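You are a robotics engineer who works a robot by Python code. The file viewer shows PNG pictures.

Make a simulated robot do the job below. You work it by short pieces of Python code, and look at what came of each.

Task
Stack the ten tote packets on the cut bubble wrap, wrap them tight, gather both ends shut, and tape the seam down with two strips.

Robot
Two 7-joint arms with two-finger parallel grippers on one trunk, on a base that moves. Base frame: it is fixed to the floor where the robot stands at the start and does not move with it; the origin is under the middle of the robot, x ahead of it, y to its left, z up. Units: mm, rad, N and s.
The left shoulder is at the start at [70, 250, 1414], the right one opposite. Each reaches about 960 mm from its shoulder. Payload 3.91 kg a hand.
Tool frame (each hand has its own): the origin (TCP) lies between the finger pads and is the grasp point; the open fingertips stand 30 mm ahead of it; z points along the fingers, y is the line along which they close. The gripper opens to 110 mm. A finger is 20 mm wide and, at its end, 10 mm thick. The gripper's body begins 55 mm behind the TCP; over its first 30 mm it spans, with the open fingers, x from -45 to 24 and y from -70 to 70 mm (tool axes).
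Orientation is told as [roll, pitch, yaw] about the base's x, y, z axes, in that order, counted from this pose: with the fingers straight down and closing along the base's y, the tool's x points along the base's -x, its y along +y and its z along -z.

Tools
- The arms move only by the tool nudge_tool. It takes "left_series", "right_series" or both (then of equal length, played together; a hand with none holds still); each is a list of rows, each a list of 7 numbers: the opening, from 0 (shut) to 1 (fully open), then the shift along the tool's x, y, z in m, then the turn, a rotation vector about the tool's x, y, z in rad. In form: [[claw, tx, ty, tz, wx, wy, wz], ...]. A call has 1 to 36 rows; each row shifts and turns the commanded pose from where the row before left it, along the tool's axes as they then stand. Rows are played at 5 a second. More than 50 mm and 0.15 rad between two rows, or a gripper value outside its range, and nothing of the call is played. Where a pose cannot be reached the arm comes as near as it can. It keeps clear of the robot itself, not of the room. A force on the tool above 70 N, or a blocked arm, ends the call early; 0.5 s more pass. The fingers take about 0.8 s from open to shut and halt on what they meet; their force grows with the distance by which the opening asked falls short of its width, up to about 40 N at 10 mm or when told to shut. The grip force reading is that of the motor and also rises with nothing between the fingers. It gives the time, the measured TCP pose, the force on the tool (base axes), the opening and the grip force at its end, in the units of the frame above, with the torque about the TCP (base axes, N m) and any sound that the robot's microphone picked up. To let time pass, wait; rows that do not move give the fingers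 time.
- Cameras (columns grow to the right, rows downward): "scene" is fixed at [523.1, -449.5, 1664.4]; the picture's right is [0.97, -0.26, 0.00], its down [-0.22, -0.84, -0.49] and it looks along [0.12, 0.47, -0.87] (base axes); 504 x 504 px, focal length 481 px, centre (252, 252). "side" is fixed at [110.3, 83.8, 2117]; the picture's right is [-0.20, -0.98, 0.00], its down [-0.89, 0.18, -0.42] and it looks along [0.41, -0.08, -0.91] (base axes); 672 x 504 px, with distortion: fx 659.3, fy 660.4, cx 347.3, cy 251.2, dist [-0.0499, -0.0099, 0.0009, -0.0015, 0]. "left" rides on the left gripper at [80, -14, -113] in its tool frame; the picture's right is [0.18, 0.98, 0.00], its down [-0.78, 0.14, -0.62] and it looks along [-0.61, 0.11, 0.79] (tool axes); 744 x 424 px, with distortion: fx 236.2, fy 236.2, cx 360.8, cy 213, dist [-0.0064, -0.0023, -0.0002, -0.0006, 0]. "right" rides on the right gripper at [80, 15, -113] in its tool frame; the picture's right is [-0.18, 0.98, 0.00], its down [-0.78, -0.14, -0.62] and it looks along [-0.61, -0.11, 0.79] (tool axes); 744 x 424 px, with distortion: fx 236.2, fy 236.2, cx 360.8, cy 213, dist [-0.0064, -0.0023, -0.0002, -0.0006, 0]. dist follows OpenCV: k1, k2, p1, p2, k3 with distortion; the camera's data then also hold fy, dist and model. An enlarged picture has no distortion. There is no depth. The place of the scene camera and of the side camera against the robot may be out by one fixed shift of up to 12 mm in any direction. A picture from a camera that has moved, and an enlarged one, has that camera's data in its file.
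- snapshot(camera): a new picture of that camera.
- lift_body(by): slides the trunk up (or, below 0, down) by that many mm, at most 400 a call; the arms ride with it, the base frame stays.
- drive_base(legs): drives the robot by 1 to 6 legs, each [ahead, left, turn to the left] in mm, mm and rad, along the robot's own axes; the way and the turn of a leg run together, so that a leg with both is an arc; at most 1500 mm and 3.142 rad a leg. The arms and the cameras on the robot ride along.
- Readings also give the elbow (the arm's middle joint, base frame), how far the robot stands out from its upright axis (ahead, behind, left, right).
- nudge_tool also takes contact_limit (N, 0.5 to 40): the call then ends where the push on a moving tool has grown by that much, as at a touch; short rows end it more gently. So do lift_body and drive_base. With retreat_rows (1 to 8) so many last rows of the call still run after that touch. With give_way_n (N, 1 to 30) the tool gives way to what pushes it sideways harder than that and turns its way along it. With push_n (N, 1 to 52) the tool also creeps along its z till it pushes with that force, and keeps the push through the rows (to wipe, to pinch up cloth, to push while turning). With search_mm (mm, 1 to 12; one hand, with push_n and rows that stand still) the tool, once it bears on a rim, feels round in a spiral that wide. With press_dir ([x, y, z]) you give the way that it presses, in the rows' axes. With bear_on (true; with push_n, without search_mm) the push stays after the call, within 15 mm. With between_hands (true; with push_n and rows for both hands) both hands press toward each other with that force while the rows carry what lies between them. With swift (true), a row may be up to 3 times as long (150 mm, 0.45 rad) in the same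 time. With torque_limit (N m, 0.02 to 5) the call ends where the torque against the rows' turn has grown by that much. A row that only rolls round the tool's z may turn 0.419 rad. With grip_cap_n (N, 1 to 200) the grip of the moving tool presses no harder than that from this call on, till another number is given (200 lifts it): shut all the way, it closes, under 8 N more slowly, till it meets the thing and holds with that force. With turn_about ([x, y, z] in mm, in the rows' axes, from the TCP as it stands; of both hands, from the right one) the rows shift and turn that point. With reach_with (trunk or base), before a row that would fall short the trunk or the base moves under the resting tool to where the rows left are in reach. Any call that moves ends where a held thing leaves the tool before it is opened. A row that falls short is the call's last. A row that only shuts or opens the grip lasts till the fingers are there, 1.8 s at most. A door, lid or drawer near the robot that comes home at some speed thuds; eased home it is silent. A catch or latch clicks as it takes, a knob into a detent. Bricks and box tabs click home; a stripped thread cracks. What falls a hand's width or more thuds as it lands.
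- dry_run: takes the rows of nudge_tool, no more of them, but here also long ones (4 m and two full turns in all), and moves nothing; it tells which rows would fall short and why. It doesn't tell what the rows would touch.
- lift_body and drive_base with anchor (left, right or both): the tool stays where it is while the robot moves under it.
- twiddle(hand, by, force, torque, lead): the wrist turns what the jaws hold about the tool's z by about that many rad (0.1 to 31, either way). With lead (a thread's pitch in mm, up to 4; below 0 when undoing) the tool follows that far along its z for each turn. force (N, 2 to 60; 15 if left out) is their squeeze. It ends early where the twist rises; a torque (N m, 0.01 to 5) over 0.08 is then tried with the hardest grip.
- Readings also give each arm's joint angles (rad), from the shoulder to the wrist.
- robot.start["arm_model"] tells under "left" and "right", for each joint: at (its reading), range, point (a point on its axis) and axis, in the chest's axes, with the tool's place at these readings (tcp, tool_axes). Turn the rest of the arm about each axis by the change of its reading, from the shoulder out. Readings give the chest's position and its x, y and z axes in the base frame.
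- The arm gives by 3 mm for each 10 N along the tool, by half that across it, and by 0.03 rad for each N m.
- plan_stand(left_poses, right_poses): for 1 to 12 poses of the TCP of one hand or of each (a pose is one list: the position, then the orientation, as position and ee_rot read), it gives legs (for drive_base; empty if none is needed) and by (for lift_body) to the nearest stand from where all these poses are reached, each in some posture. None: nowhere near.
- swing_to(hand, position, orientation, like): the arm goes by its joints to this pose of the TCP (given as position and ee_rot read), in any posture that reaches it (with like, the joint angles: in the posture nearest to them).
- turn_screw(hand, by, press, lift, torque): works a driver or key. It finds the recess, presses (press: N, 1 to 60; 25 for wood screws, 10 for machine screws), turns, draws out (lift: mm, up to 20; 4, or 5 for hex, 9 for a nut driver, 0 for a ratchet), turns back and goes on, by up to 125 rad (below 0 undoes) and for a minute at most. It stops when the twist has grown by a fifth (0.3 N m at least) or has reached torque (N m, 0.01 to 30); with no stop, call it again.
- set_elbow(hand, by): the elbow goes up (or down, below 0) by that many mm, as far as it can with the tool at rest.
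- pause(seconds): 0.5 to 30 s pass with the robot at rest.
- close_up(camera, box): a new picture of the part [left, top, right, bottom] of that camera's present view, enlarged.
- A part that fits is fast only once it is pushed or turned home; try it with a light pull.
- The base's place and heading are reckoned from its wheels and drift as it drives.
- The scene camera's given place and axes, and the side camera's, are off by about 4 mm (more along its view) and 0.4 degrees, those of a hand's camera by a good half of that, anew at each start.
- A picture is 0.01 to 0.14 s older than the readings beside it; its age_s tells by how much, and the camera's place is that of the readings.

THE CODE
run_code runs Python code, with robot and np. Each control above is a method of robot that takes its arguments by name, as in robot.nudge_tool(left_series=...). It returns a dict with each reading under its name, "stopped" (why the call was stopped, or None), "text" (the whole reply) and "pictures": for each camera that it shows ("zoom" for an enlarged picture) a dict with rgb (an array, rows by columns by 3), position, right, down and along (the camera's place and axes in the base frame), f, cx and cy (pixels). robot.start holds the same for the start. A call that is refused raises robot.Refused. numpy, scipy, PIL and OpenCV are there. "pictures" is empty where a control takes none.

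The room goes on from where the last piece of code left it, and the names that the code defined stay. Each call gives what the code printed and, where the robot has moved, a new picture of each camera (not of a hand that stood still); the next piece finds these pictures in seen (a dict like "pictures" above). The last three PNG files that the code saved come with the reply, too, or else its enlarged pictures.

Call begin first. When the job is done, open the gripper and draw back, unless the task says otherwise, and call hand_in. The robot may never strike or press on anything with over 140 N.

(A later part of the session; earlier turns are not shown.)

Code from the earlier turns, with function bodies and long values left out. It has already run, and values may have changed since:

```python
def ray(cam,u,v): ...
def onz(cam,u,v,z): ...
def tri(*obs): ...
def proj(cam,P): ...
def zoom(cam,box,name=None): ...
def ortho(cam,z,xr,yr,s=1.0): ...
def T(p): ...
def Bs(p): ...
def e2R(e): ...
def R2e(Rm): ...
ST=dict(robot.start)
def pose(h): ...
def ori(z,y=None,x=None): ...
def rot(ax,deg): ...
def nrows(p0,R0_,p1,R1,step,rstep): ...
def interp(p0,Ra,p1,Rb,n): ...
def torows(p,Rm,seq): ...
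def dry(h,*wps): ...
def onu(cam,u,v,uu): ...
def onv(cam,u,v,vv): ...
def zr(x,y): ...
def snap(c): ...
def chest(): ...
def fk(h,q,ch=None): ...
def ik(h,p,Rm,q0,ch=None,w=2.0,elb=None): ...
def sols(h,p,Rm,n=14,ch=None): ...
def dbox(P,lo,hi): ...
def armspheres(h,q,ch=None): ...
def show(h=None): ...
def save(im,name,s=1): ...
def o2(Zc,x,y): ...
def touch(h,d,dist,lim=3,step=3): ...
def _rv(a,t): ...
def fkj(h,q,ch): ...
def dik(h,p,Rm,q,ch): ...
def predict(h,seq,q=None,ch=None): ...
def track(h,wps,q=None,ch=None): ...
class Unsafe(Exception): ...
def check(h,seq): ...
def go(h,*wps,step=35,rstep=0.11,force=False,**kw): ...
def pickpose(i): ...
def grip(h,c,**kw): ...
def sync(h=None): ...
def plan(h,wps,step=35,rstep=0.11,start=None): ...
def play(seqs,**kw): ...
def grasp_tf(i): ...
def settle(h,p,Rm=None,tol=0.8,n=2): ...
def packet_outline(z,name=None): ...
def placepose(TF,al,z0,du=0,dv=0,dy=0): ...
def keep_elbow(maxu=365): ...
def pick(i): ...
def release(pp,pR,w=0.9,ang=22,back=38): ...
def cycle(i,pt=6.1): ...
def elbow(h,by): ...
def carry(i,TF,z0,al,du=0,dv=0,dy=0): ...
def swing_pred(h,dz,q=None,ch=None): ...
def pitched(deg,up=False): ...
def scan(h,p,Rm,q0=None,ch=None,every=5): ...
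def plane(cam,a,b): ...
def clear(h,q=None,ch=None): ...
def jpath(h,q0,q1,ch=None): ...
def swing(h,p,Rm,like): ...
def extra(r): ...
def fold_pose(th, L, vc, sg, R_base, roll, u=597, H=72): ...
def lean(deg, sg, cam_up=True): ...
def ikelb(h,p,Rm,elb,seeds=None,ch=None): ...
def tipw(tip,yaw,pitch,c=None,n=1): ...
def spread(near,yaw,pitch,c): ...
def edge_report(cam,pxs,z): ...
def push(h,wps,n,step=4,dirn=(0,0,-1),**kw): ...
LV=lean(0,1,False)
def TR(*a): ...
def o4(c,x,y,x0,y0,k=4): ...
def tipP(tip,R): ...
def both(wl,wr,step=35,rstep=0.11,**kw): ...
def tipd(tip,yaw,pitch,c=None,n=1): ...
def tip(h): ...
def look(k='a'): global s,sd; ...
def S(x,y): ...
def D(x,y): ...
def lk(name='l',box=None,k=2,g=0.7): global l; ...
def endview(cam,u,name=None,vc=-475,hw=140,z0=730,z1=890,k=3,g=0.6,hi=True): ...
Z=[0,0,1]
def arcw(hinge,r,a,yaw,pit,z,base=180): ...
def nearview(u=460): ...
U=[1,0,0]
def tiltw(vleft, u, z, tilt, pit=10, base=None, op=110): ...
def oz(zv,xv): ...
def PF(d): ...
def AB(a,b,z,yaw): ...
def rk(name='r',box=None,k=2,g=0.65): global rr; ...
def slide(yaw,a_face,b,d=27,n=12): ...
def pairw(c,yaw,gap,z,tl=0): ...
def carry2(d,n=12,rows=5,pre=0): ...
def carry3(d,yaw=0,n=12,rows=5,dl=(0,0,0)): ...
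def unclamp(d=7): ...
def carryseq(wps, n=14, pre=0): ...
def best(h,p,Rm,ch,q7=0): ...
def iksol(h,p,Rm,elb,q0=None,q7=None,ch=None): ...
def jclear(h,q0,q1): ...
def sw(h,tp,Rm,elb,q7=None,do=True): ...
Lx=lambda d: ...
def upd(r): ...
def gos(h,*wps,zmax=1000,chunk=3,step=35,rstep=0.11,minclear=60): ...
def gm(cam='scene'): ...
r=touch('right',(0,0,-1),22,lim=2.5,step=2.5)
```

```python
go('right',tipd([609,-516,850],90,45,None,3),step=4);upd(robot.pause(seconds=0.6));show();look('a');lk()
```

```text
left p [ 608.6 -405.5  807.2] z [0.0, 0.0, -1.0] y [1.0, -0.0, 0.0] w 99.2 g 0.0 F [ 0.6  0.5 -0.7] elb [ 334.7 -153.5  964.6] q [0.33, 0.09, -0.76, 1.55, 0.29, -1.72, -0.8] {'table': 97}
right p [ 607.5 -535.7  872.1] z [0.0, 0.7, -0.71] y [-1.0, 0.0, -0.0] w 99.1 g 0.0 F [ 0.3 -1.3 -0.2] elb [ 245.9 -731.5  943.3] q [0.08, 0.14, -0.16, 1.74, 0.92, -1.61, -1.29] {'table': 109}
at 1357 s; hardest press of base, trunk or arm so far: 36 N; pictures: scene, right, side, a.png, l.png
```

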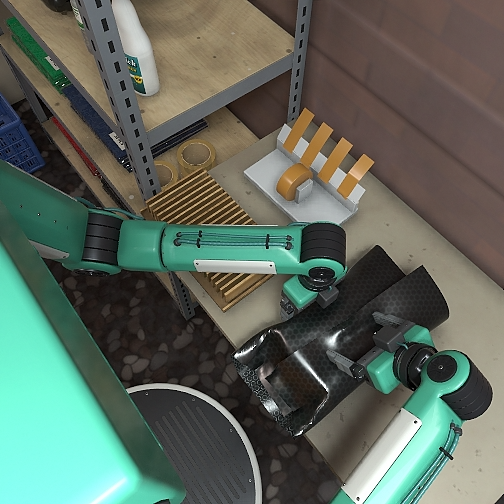

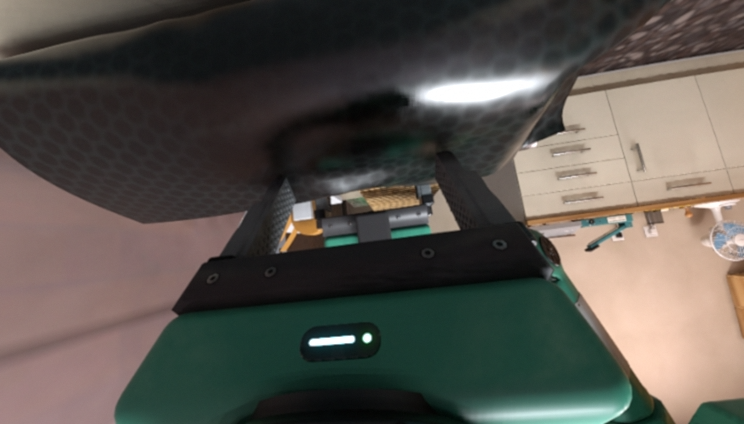

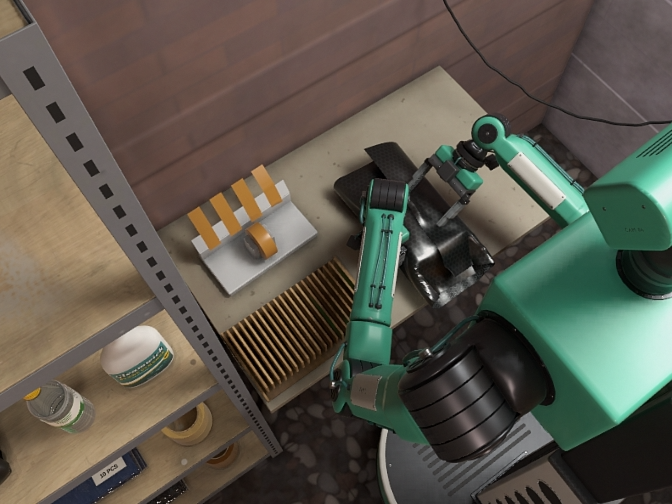

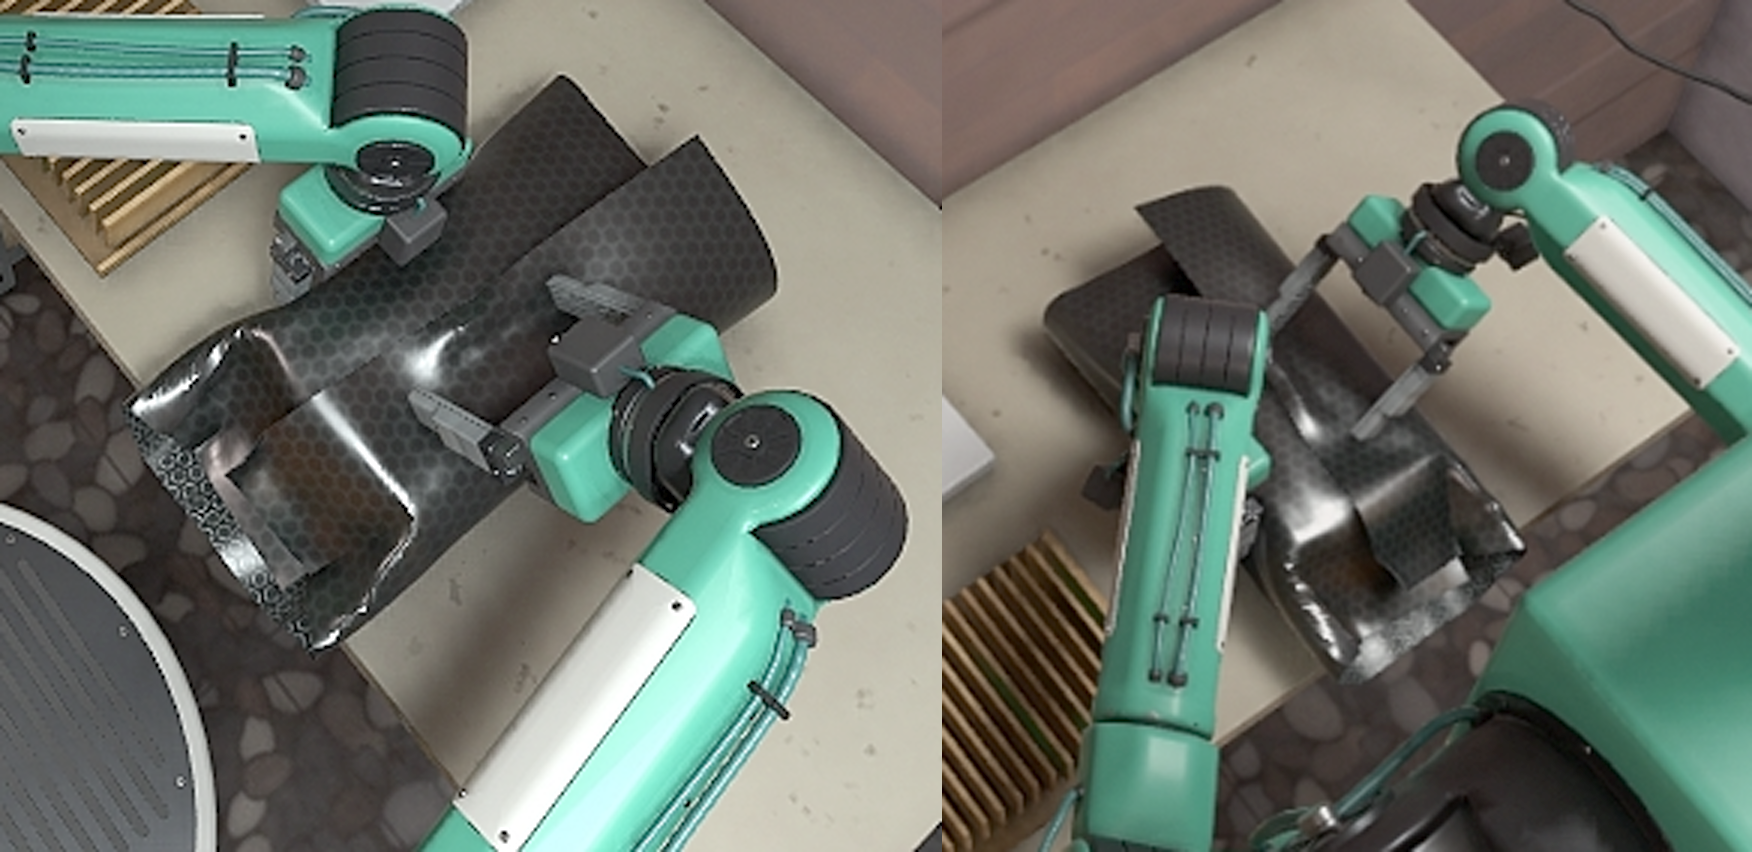

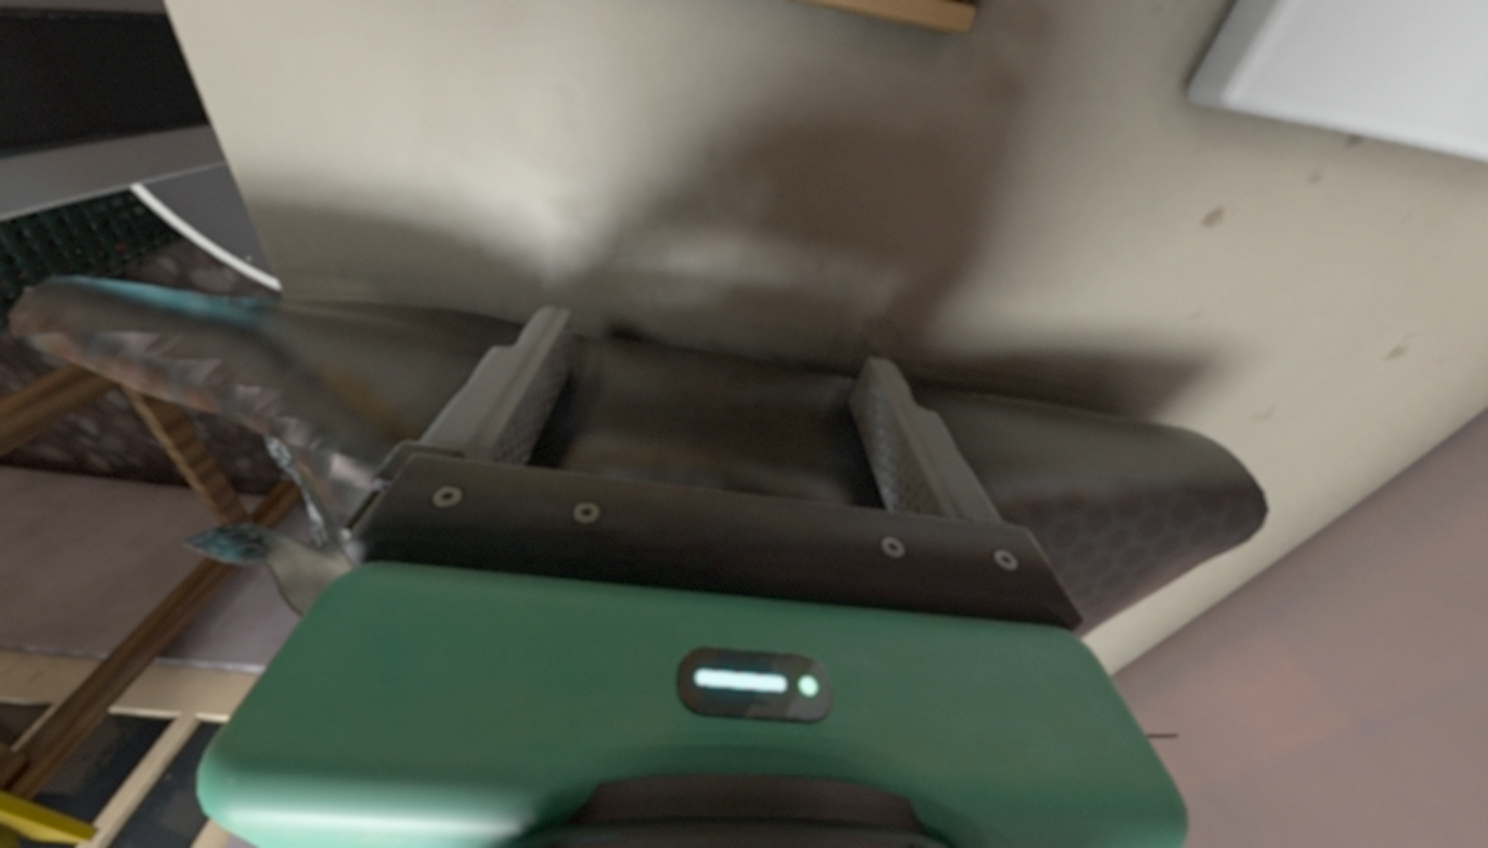

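```python
def cc(pl,tilt,c=1.0,n=1,pit=0):
    R=rot(U,-tilt)@pitched(pit);return (np.array(pl,float)-30*R[:,2]-55*c*R[:,1],R,c,n)
print(np.round(cc([608,-420,800],25)[1],2),cc([608,-420,800],25)[0])
Wl=[(tipP([608,-392,790],LV),LV),(tipP([608,-385,850],Lx(15)),Lx(15)),cc([608,-365,835],35),cc([608,-385,800],35),cc([608,-419,800],35),cc([608,-419,801],25)]
track('left',Wl)
```

```text
[[-1.   0.   0. ]
 [ 0.   0.9 -0.4]
 [ 0.  -0.4 -0.9]] [ 608.  -457.2  850.4]
   [ 608. -392.  820.] err 0.0 [0.33, 0.12, -0.74, 1.59, 0.31, -1.75, -0.82] elb [ 335.8 -144.8  963.2] wr [ 608.  -391.9 1010. ] {'table': 109}
   [ 608.  -377.2  879. ] err 0.0 [0.28, 0.17, -0.58, 1.77, 0.52, -1.74, -0.88] elb [ 318.2 -121.1  959.9] wr [ 608.  -328.  1062.5] {}
   [ 608.  -392.8  891.1] err 0.0 [0.1, -0.22, -0.07, 1.78, 0.41, -1.81, 0.21] elb [ 250.5 -269.6  950. ] wr [ 608.  -283.9 1046.8] {}
   [ 608.  -412.8  856.1] err 0.0 [0.08, -0.24, -0.09, 1.69, 0.38, -1.71, 0.18] elb [ 243.7 -274.8  950.3] wr [ 608.  -303.9 1011.8] {'table': 100}
   [ 608.  -446.8  856.1] err 0.0 [0.08, -0.28, -0.14, 1.66, 0.34, -1.68, 0.21] elb [ 244.7 -291.7  955. ] wr [ 608.  -337.9 1011.8] {'table': 100}
   [ 608.  -456.2  851.4] err 0.0 [0.1, -0.28, -0.23, 1.64, 0.18, -1.69, 0.29] elb [ 252.7 -294.3  956.9] wr [ 608.  -375.9 1023.6] {'table': 105}
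at 1357 s; hardest press of base, trunk or arm so far: 36 N; pictures: none, as the robot has not moved
```

```python
go('right',tipd([609,-516,846],90,45),step=3)
gos('left',*Wl[:3],step=30,rstep=0.14,chunk=8);show();look('a')
```

```text
left p [ 607.3 -392.   891. ] z [0.0, -0.58, -0.82] y [-0.0, 0.82, -0.58] w 109.3 g 0.1 F [-0.1 -0.2  0.5] elb [ 253.2 -233.9  946.7] q [0.1, -0.13, -0.16, 1.79, 0.5, -1.76, 0.3] {}
right p [ 606.9 -538.   869.1] z [0.0, 0.7, -0.71] y [-1.0, 0.0, -0.0] w 99.1 g 0.0 F [0.4 0.1 0.5] elb [ 241.7 -730.   945.2] q [0.08, 0.14, -0.15, 1.74, 0.92, -1.6, -1.3] {'table': 106}
at 1362 s; hardest press of base, trunk or arm so far: 36 N; pictures: scene, right, left, side, a.png
```

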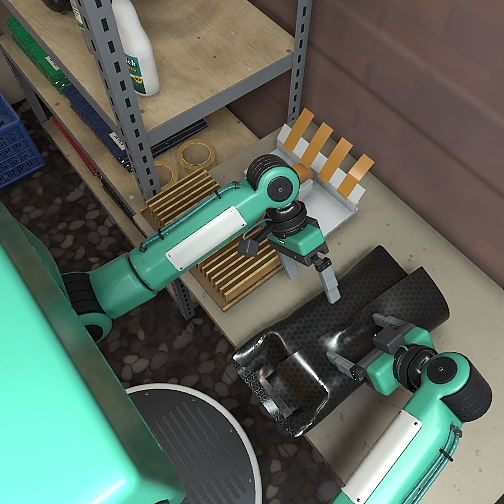

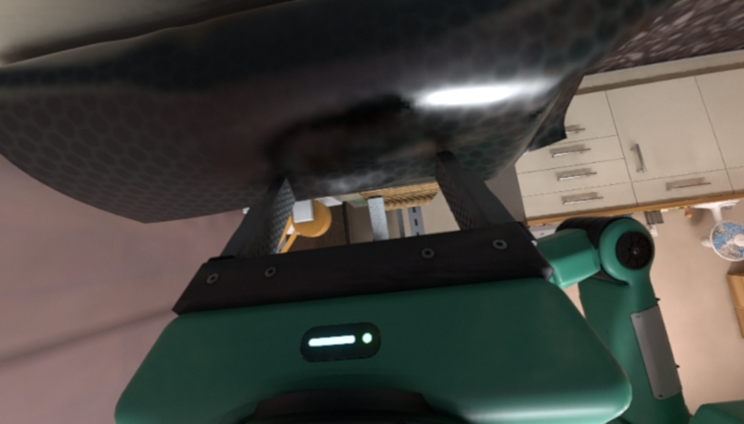

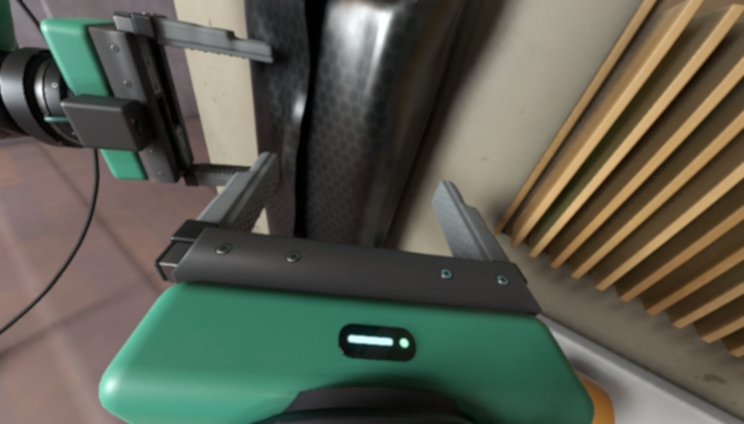

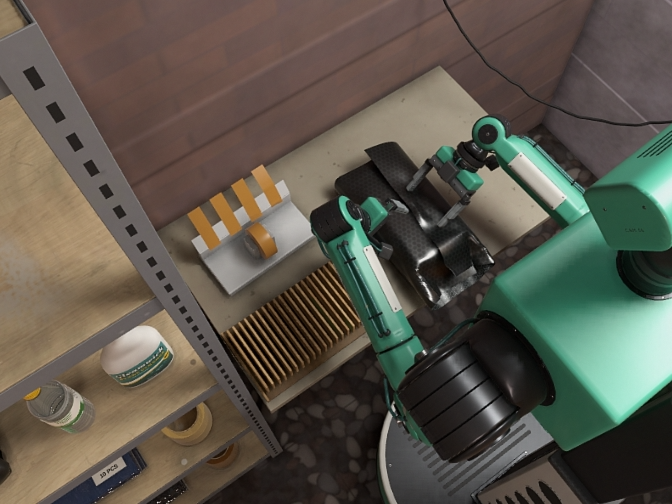

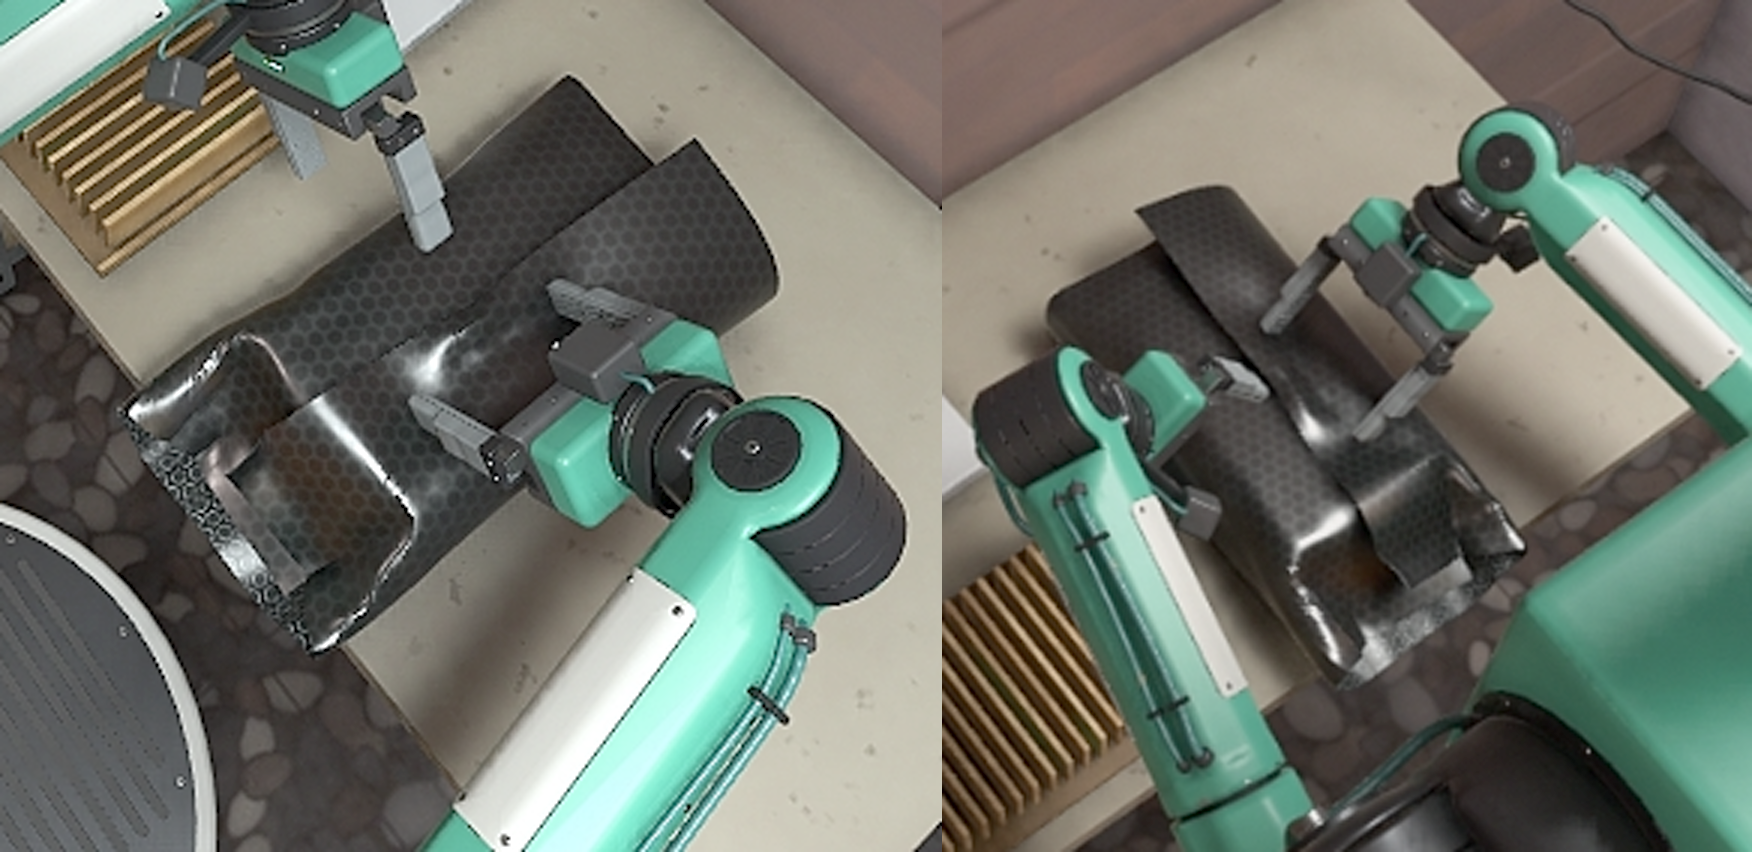

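```python
go('left',cc([608,-385,802],35),cc([608,-405,802],35),step=15)
go('right',tipd([609,-516,849],90,45),step=3)
r=go('left',cc([608,-428,802],35),step=2.5,contact_limit=1.8)
def plt(h='left'):
    p,R=pose(h);w=ST[h+'_width']/2;return p+30*R[:,2]+w*R[:,1],p+30*R[:,2]-w*R[:,1]
print(plt());show();look('a');lk()
```

```text
(array([ 608.6, -427.7,  802.4]), array([ 608.3, -517.4,  865. ]))
left p [ 608.4 -455.4  858.3] z [0.0, -0.57, -0.82] y [0.0, 0.82, -0.57] w 109.4 g 0.4 F [ 0.8  0.7 -0.6] elb [ 256.3 -242.9  944.7] q [0.11, -0.15, -0.29, 1.67, 0.47, -1.61, 0.36] {'table': 103}
right p [ 607.3 -538.1  869.7] z [-0.0, 0.71, -0.71] y [-1.0, 0.0, 0.0] w 99.1 g 0.1 F [0.2 0.2 0.9] elb [ 244.2 -729.4  942.4] q [0.08, 0.14, -0.15, 1.74, 0.93, -1.61, -1.29] {'table': 106}
at 1368 s; hardest press of base, trunk or arm so far: 36 N; pictures: scene, left, side, a.png, l.png
```

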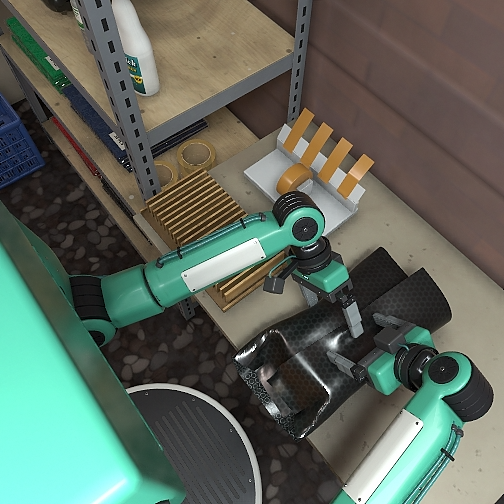

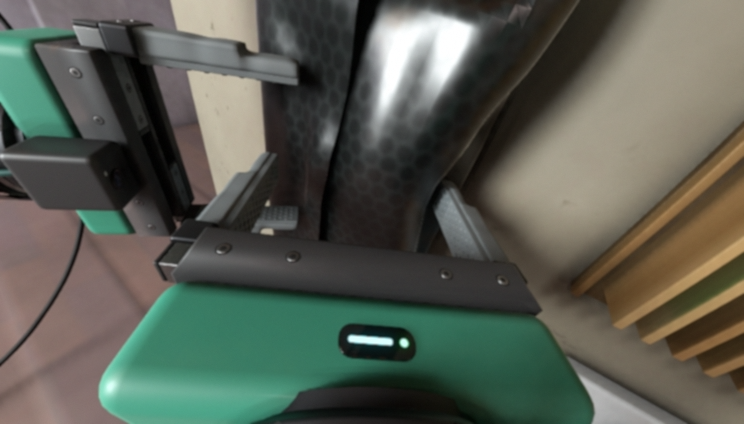

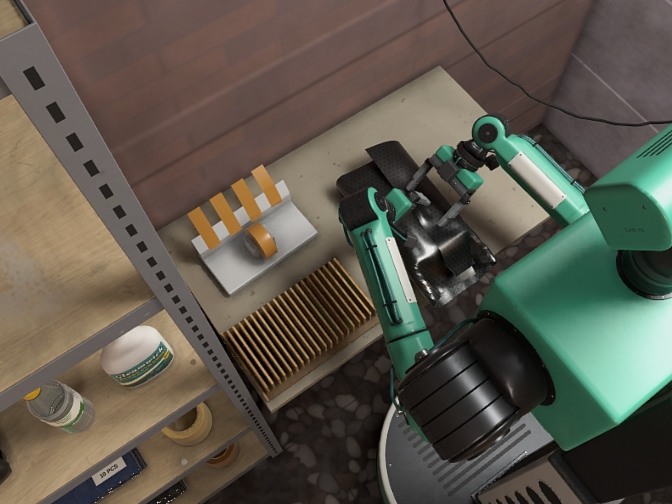

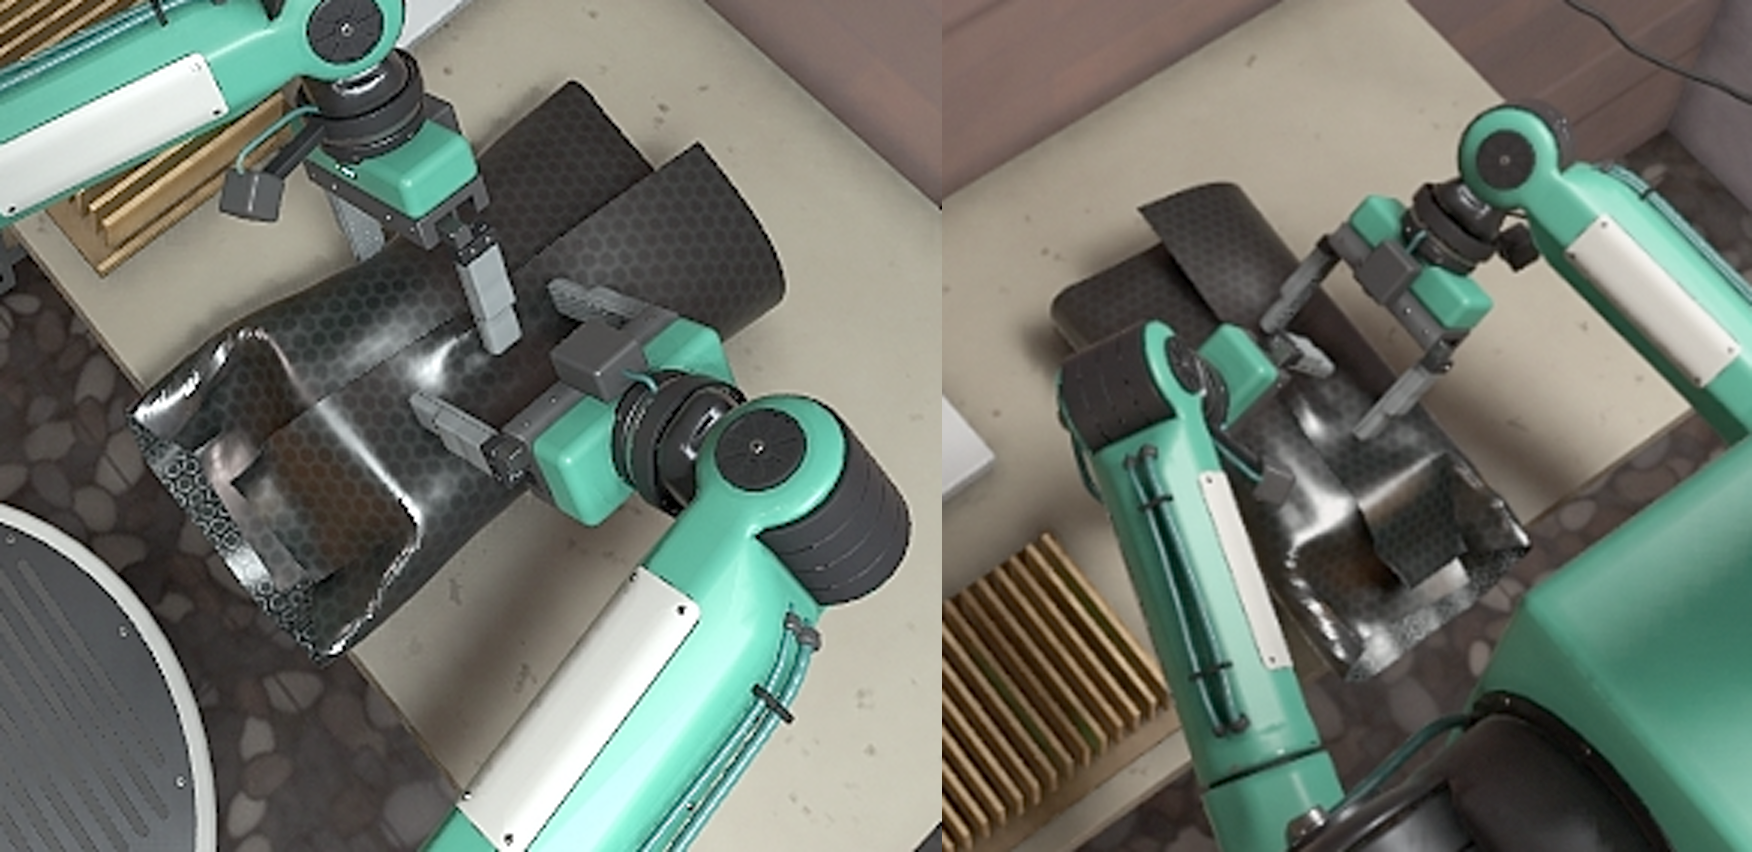

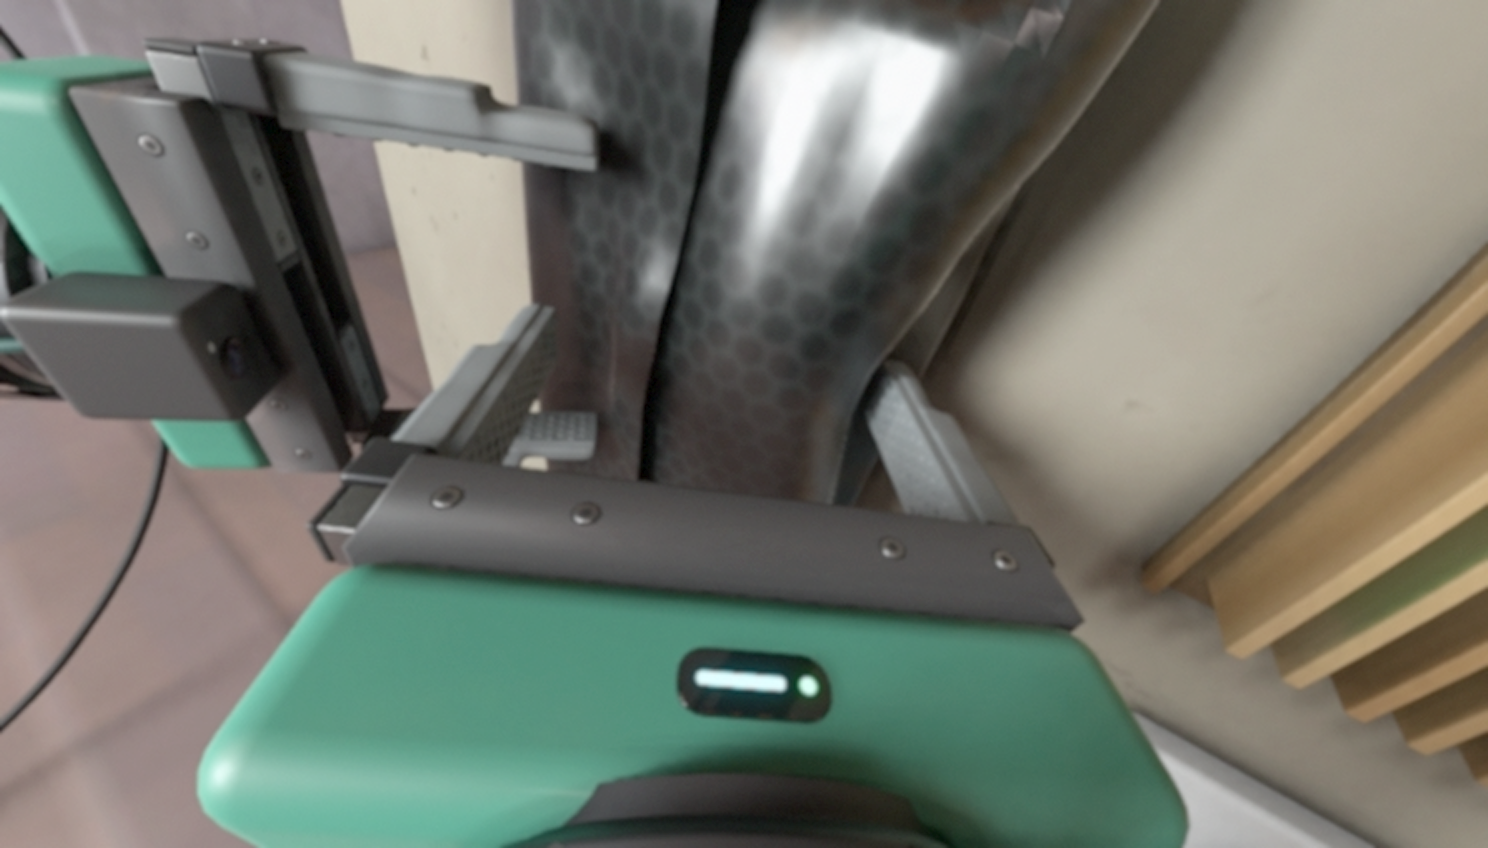

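```python
go('left',cc([608,-421,801],33),cc([608,-421,800],24),step=4,rstep=0.05);print(plt());show('left')
Wr=[tipd([609,-530,875],90,45),tipd([640,-580,900],90,60)]
go('right',*Wr,step=20);show();look('a');lk()
R1=PF(-10)
track('right',[(tipP([700,-570,900],rot(Z,-45)@PF(0)),rot(Z,-45)@PF(0),0.55),(tipP([790,-500,890],R1),R1)])
```

```text
(array([ 608.9, -421. ,  799.8]), array([ 608.6, -520.8,  844.4]))
left p [ 608.7 -458.6  849.5] z [0.0, -0.41, -0.91] y [0.0, 0.91, -0.41] w 109.3 g 0.1 F [-0.8 -0.1  0.2] elb [ 271.6 -242.7  949.5] q [0.14, -0.15, -0.38, 1.64, 0.3, -1.65, 0.45] {'table': 110}
left p [ 608.4 -459.   849.9] z [0.0, -0.41, -0.91] y [0.01, 0.91, -0.41] w 109.3 g 0.3 F [ 0.5 -0.6  0.2] elb [ 271.6 -242.7  949.5] q [0.14, -0.15, -0.38, 1.64, 0.3, -1.65, 0.45] {'table': 109}
right p [ 640.7 -593.1  926.6] z [-0.0, 0.5, -0.87] y [-1.0, -0.0, 0.0] w 99.1 g 0.1 F [-0.  -0.1  0.1] elb [ 303.1 -786.   968. ] q [0.24, 0.29, -0.23, 1.82, 0.86, -1.77, -1.11] {}
   [ 700. -570.  930.] err 0.0 [0.61, 0.33, -0.72, 1.61, 0.64, -1.86, -1.64] elb [ 422.1 -797.5 1028.9] wr [ 700. -570. 1120.] {'cable': 88}
   [ 795.2 -500.   919.5] err 0.0 [0.93, 0.1, -0.9, 0.97, 0.83, -1.75, -2.51] elb [ 520.1 -705.9 1106.5] wr [ 828.2 -500.1 1106.7] {'cable': 98, 'wall': 19}
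at 1372 s; hardest press of base, trunk or arm so far: 36 N; pictures: scene, right, left, side, a.png, l.png
```

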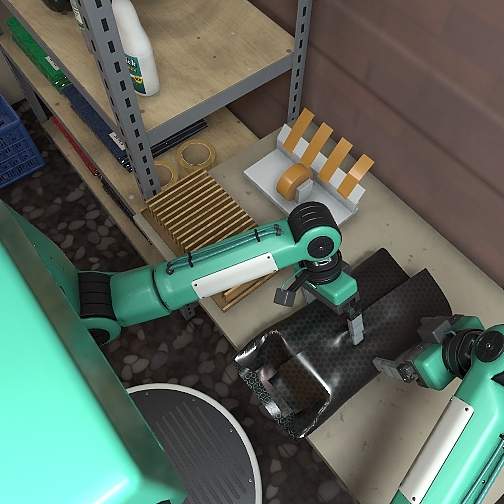

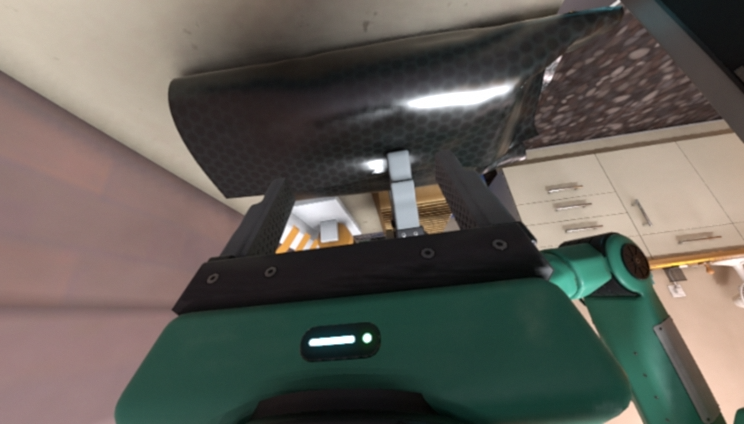

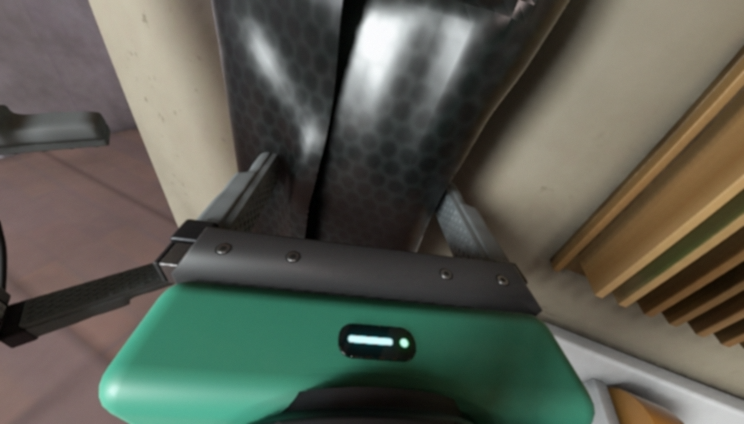

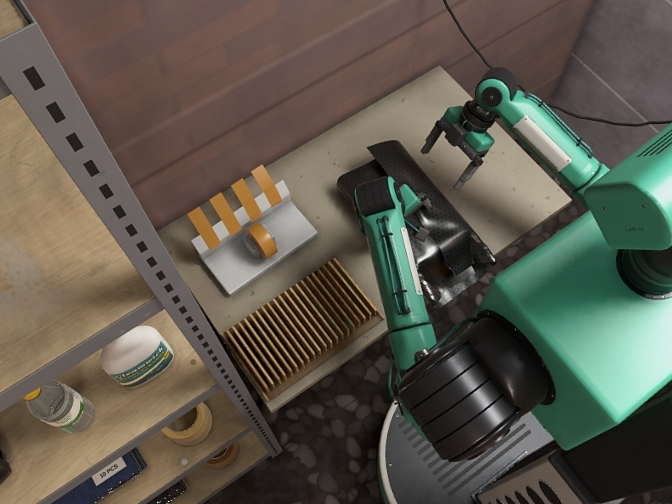

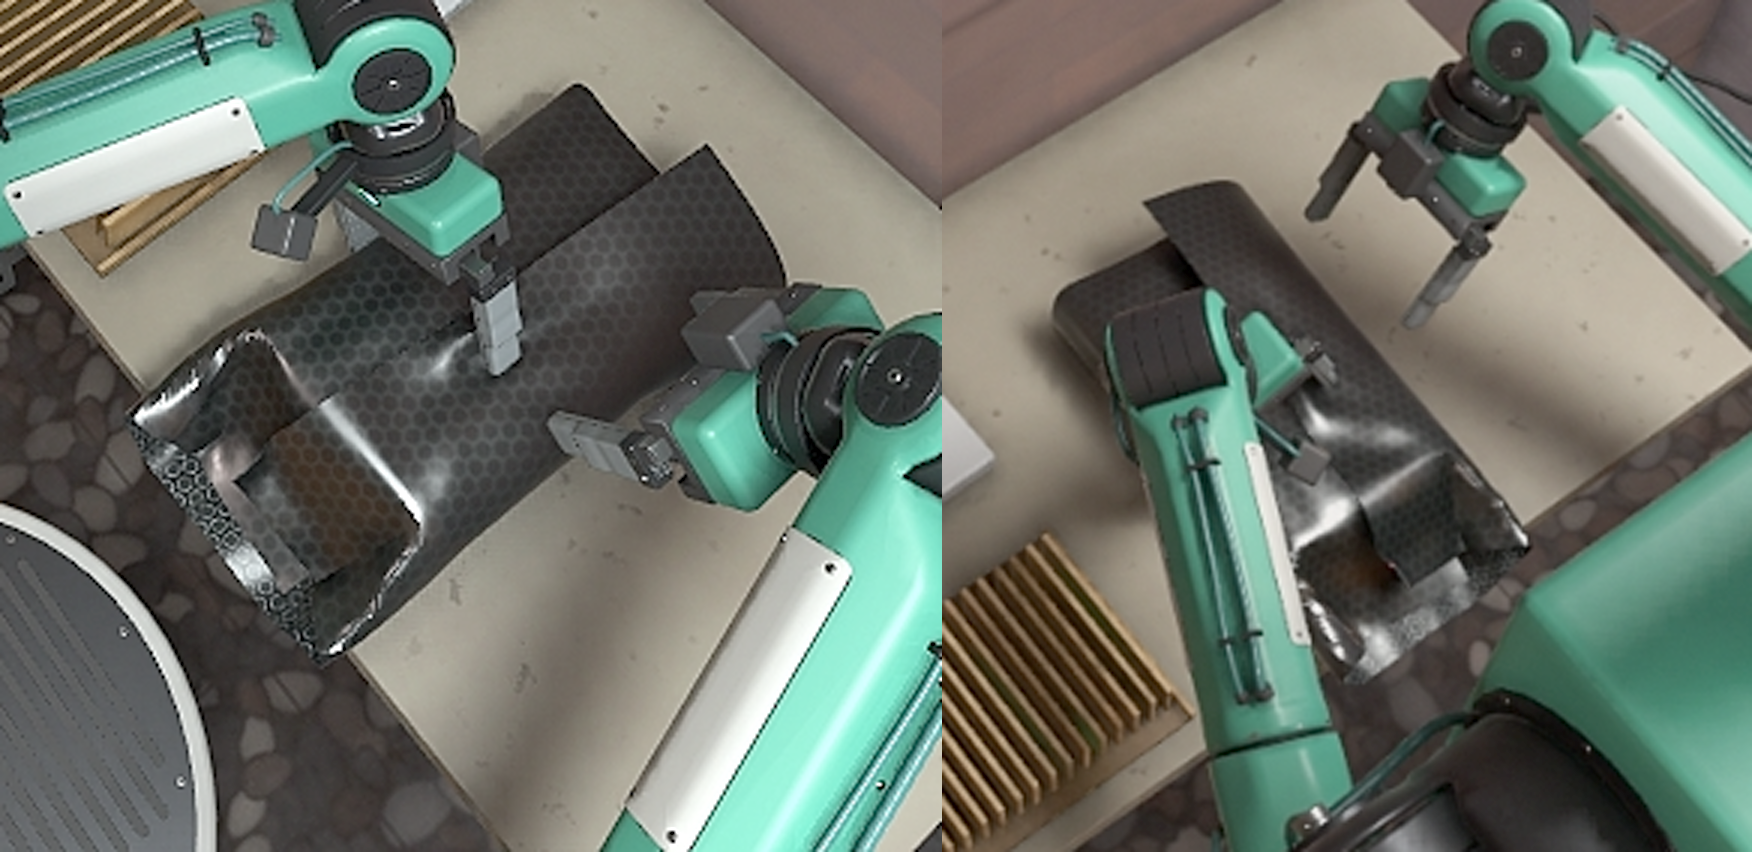

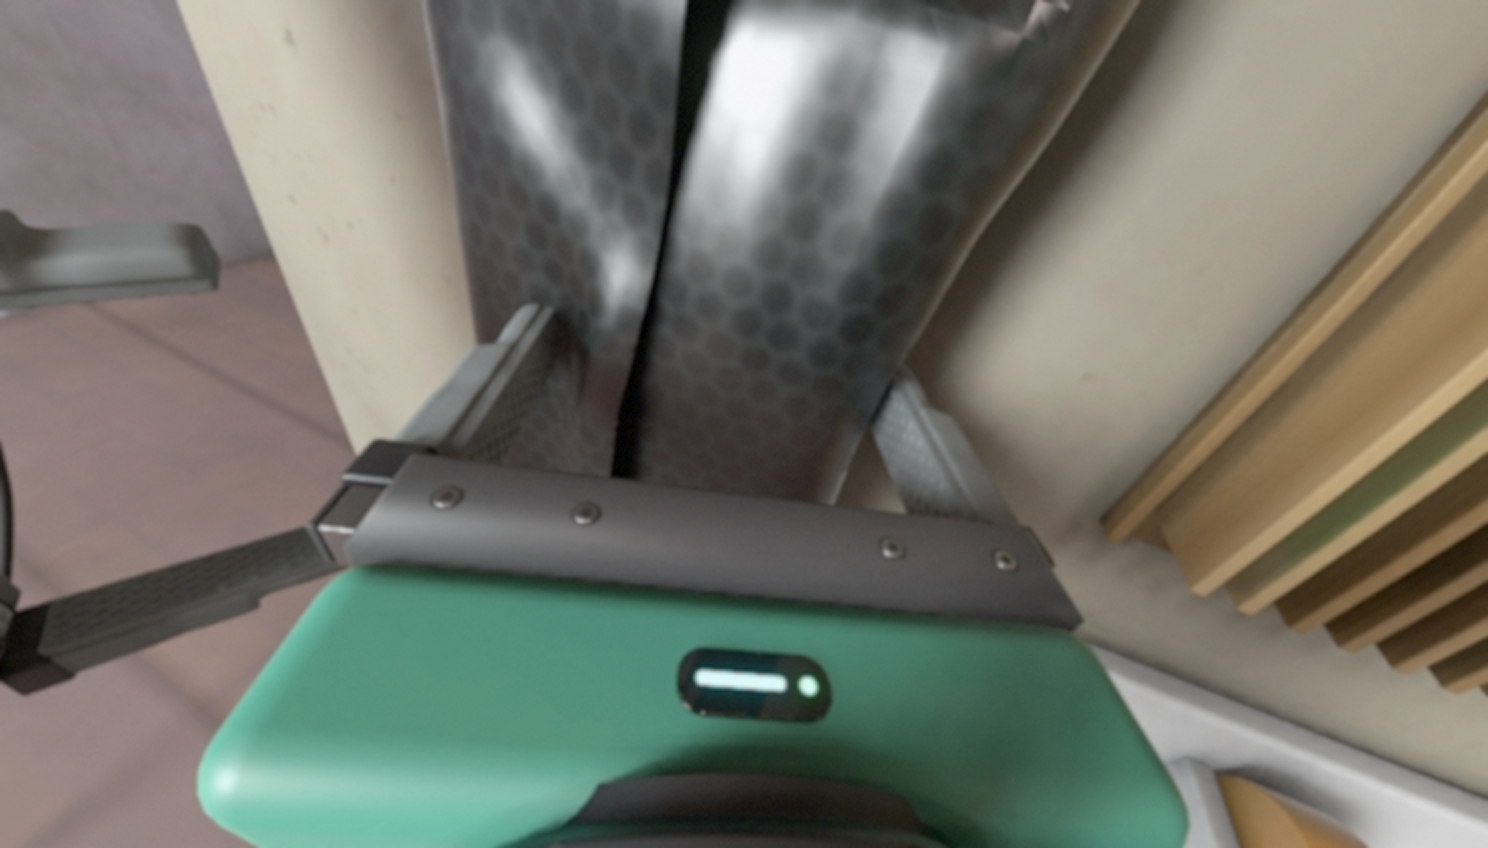

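```python
Ra=rot(Z,-45)@PF(0);R1=PF(-18)
Wv=[(tipP([700,-620,880],Ra),Ra,0.3),(tipP([765,-630,850],PF(-10)),PF(-10),0),(tipP([780,-625,785],R1),R1,0)]
q=track('right',Wv)
```

```text
[ 700. -620.  910.] err 0.0 [0.56, 0.41, -0.67, 1.61, 0.65, -1.81, -1.71] elb [ 401.8 -827.7 1027.4] wr [ 700. -620. 1100.] {'cable': 59}
   [ 770.2 -630.   879.5] err 0.0 [0.8, 0.34, -0.84, 1.14, 0.85, -1.73, -2.61] elb [ 475.1 -801.8 1079. ] wr [ 803.2 -630.1 1066.7] {'cable': 59, 'wall': 44}
   [ 789.3 -625.   813.5] err 0.0 [0.89, 0.17, -0.88, 0.66, 0.86, -1.63, -2.8] elb [ 508.3 -733.7 1095.1] wr [ 848.  -625.1  994.2] {'cable': 105, 'wall': 12, 'table': 98}
at 1372 s; hardest press of base, trunk or arm so far: 36 N; pictures: none, as the robot has not moved
```

```python
R1=PF(-15)
Wv=[(tipP([700,-620,880],Ra),Ra,0.3),(tipP([760,-630,850],PF(-8)),PF(-8),0),(tipP([778,-622,790],R1),R1,0)]
gos('right',*Wv[:2],step=30,chunk=3,zmax=1100);show('right')
gos('right',Wv[2],step=20,chunk=3,zmax=1120);show('right');rk();look('a')
```

```text
right p [ 762.2 -629.9  879. ] z [-0.14, 0.0, -0.99] y [0.0, -1.0, -0.0] w 0.0 g 31.0 F [ 0.1  0.3 -0.3] elb [ 464.2 -814.7 1079. ] q [0.77, 0.39, -0.86, 1.23, 0.86, -1.71, -2.57] {'cable': 89, 'wall': 58}
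right p [ 787.2 -618.4  820.7] z [-0.25, -0.01, -0.97] y [-0.0, -1.0, 0.01] w 0.0 g 30.8 F [ 1.   0.3 -0.3] elb [ 494.4 -755.  1086.7] q [0.85, 0.23, -0.9, 0.83, 0.86, -1.63, -2.72] {'table': 108, 'wall': 22}
at 1381 s; hardest press of base, trunk or arm so far: 36 N; pictures: scene, right, side, r.png, a.png
```

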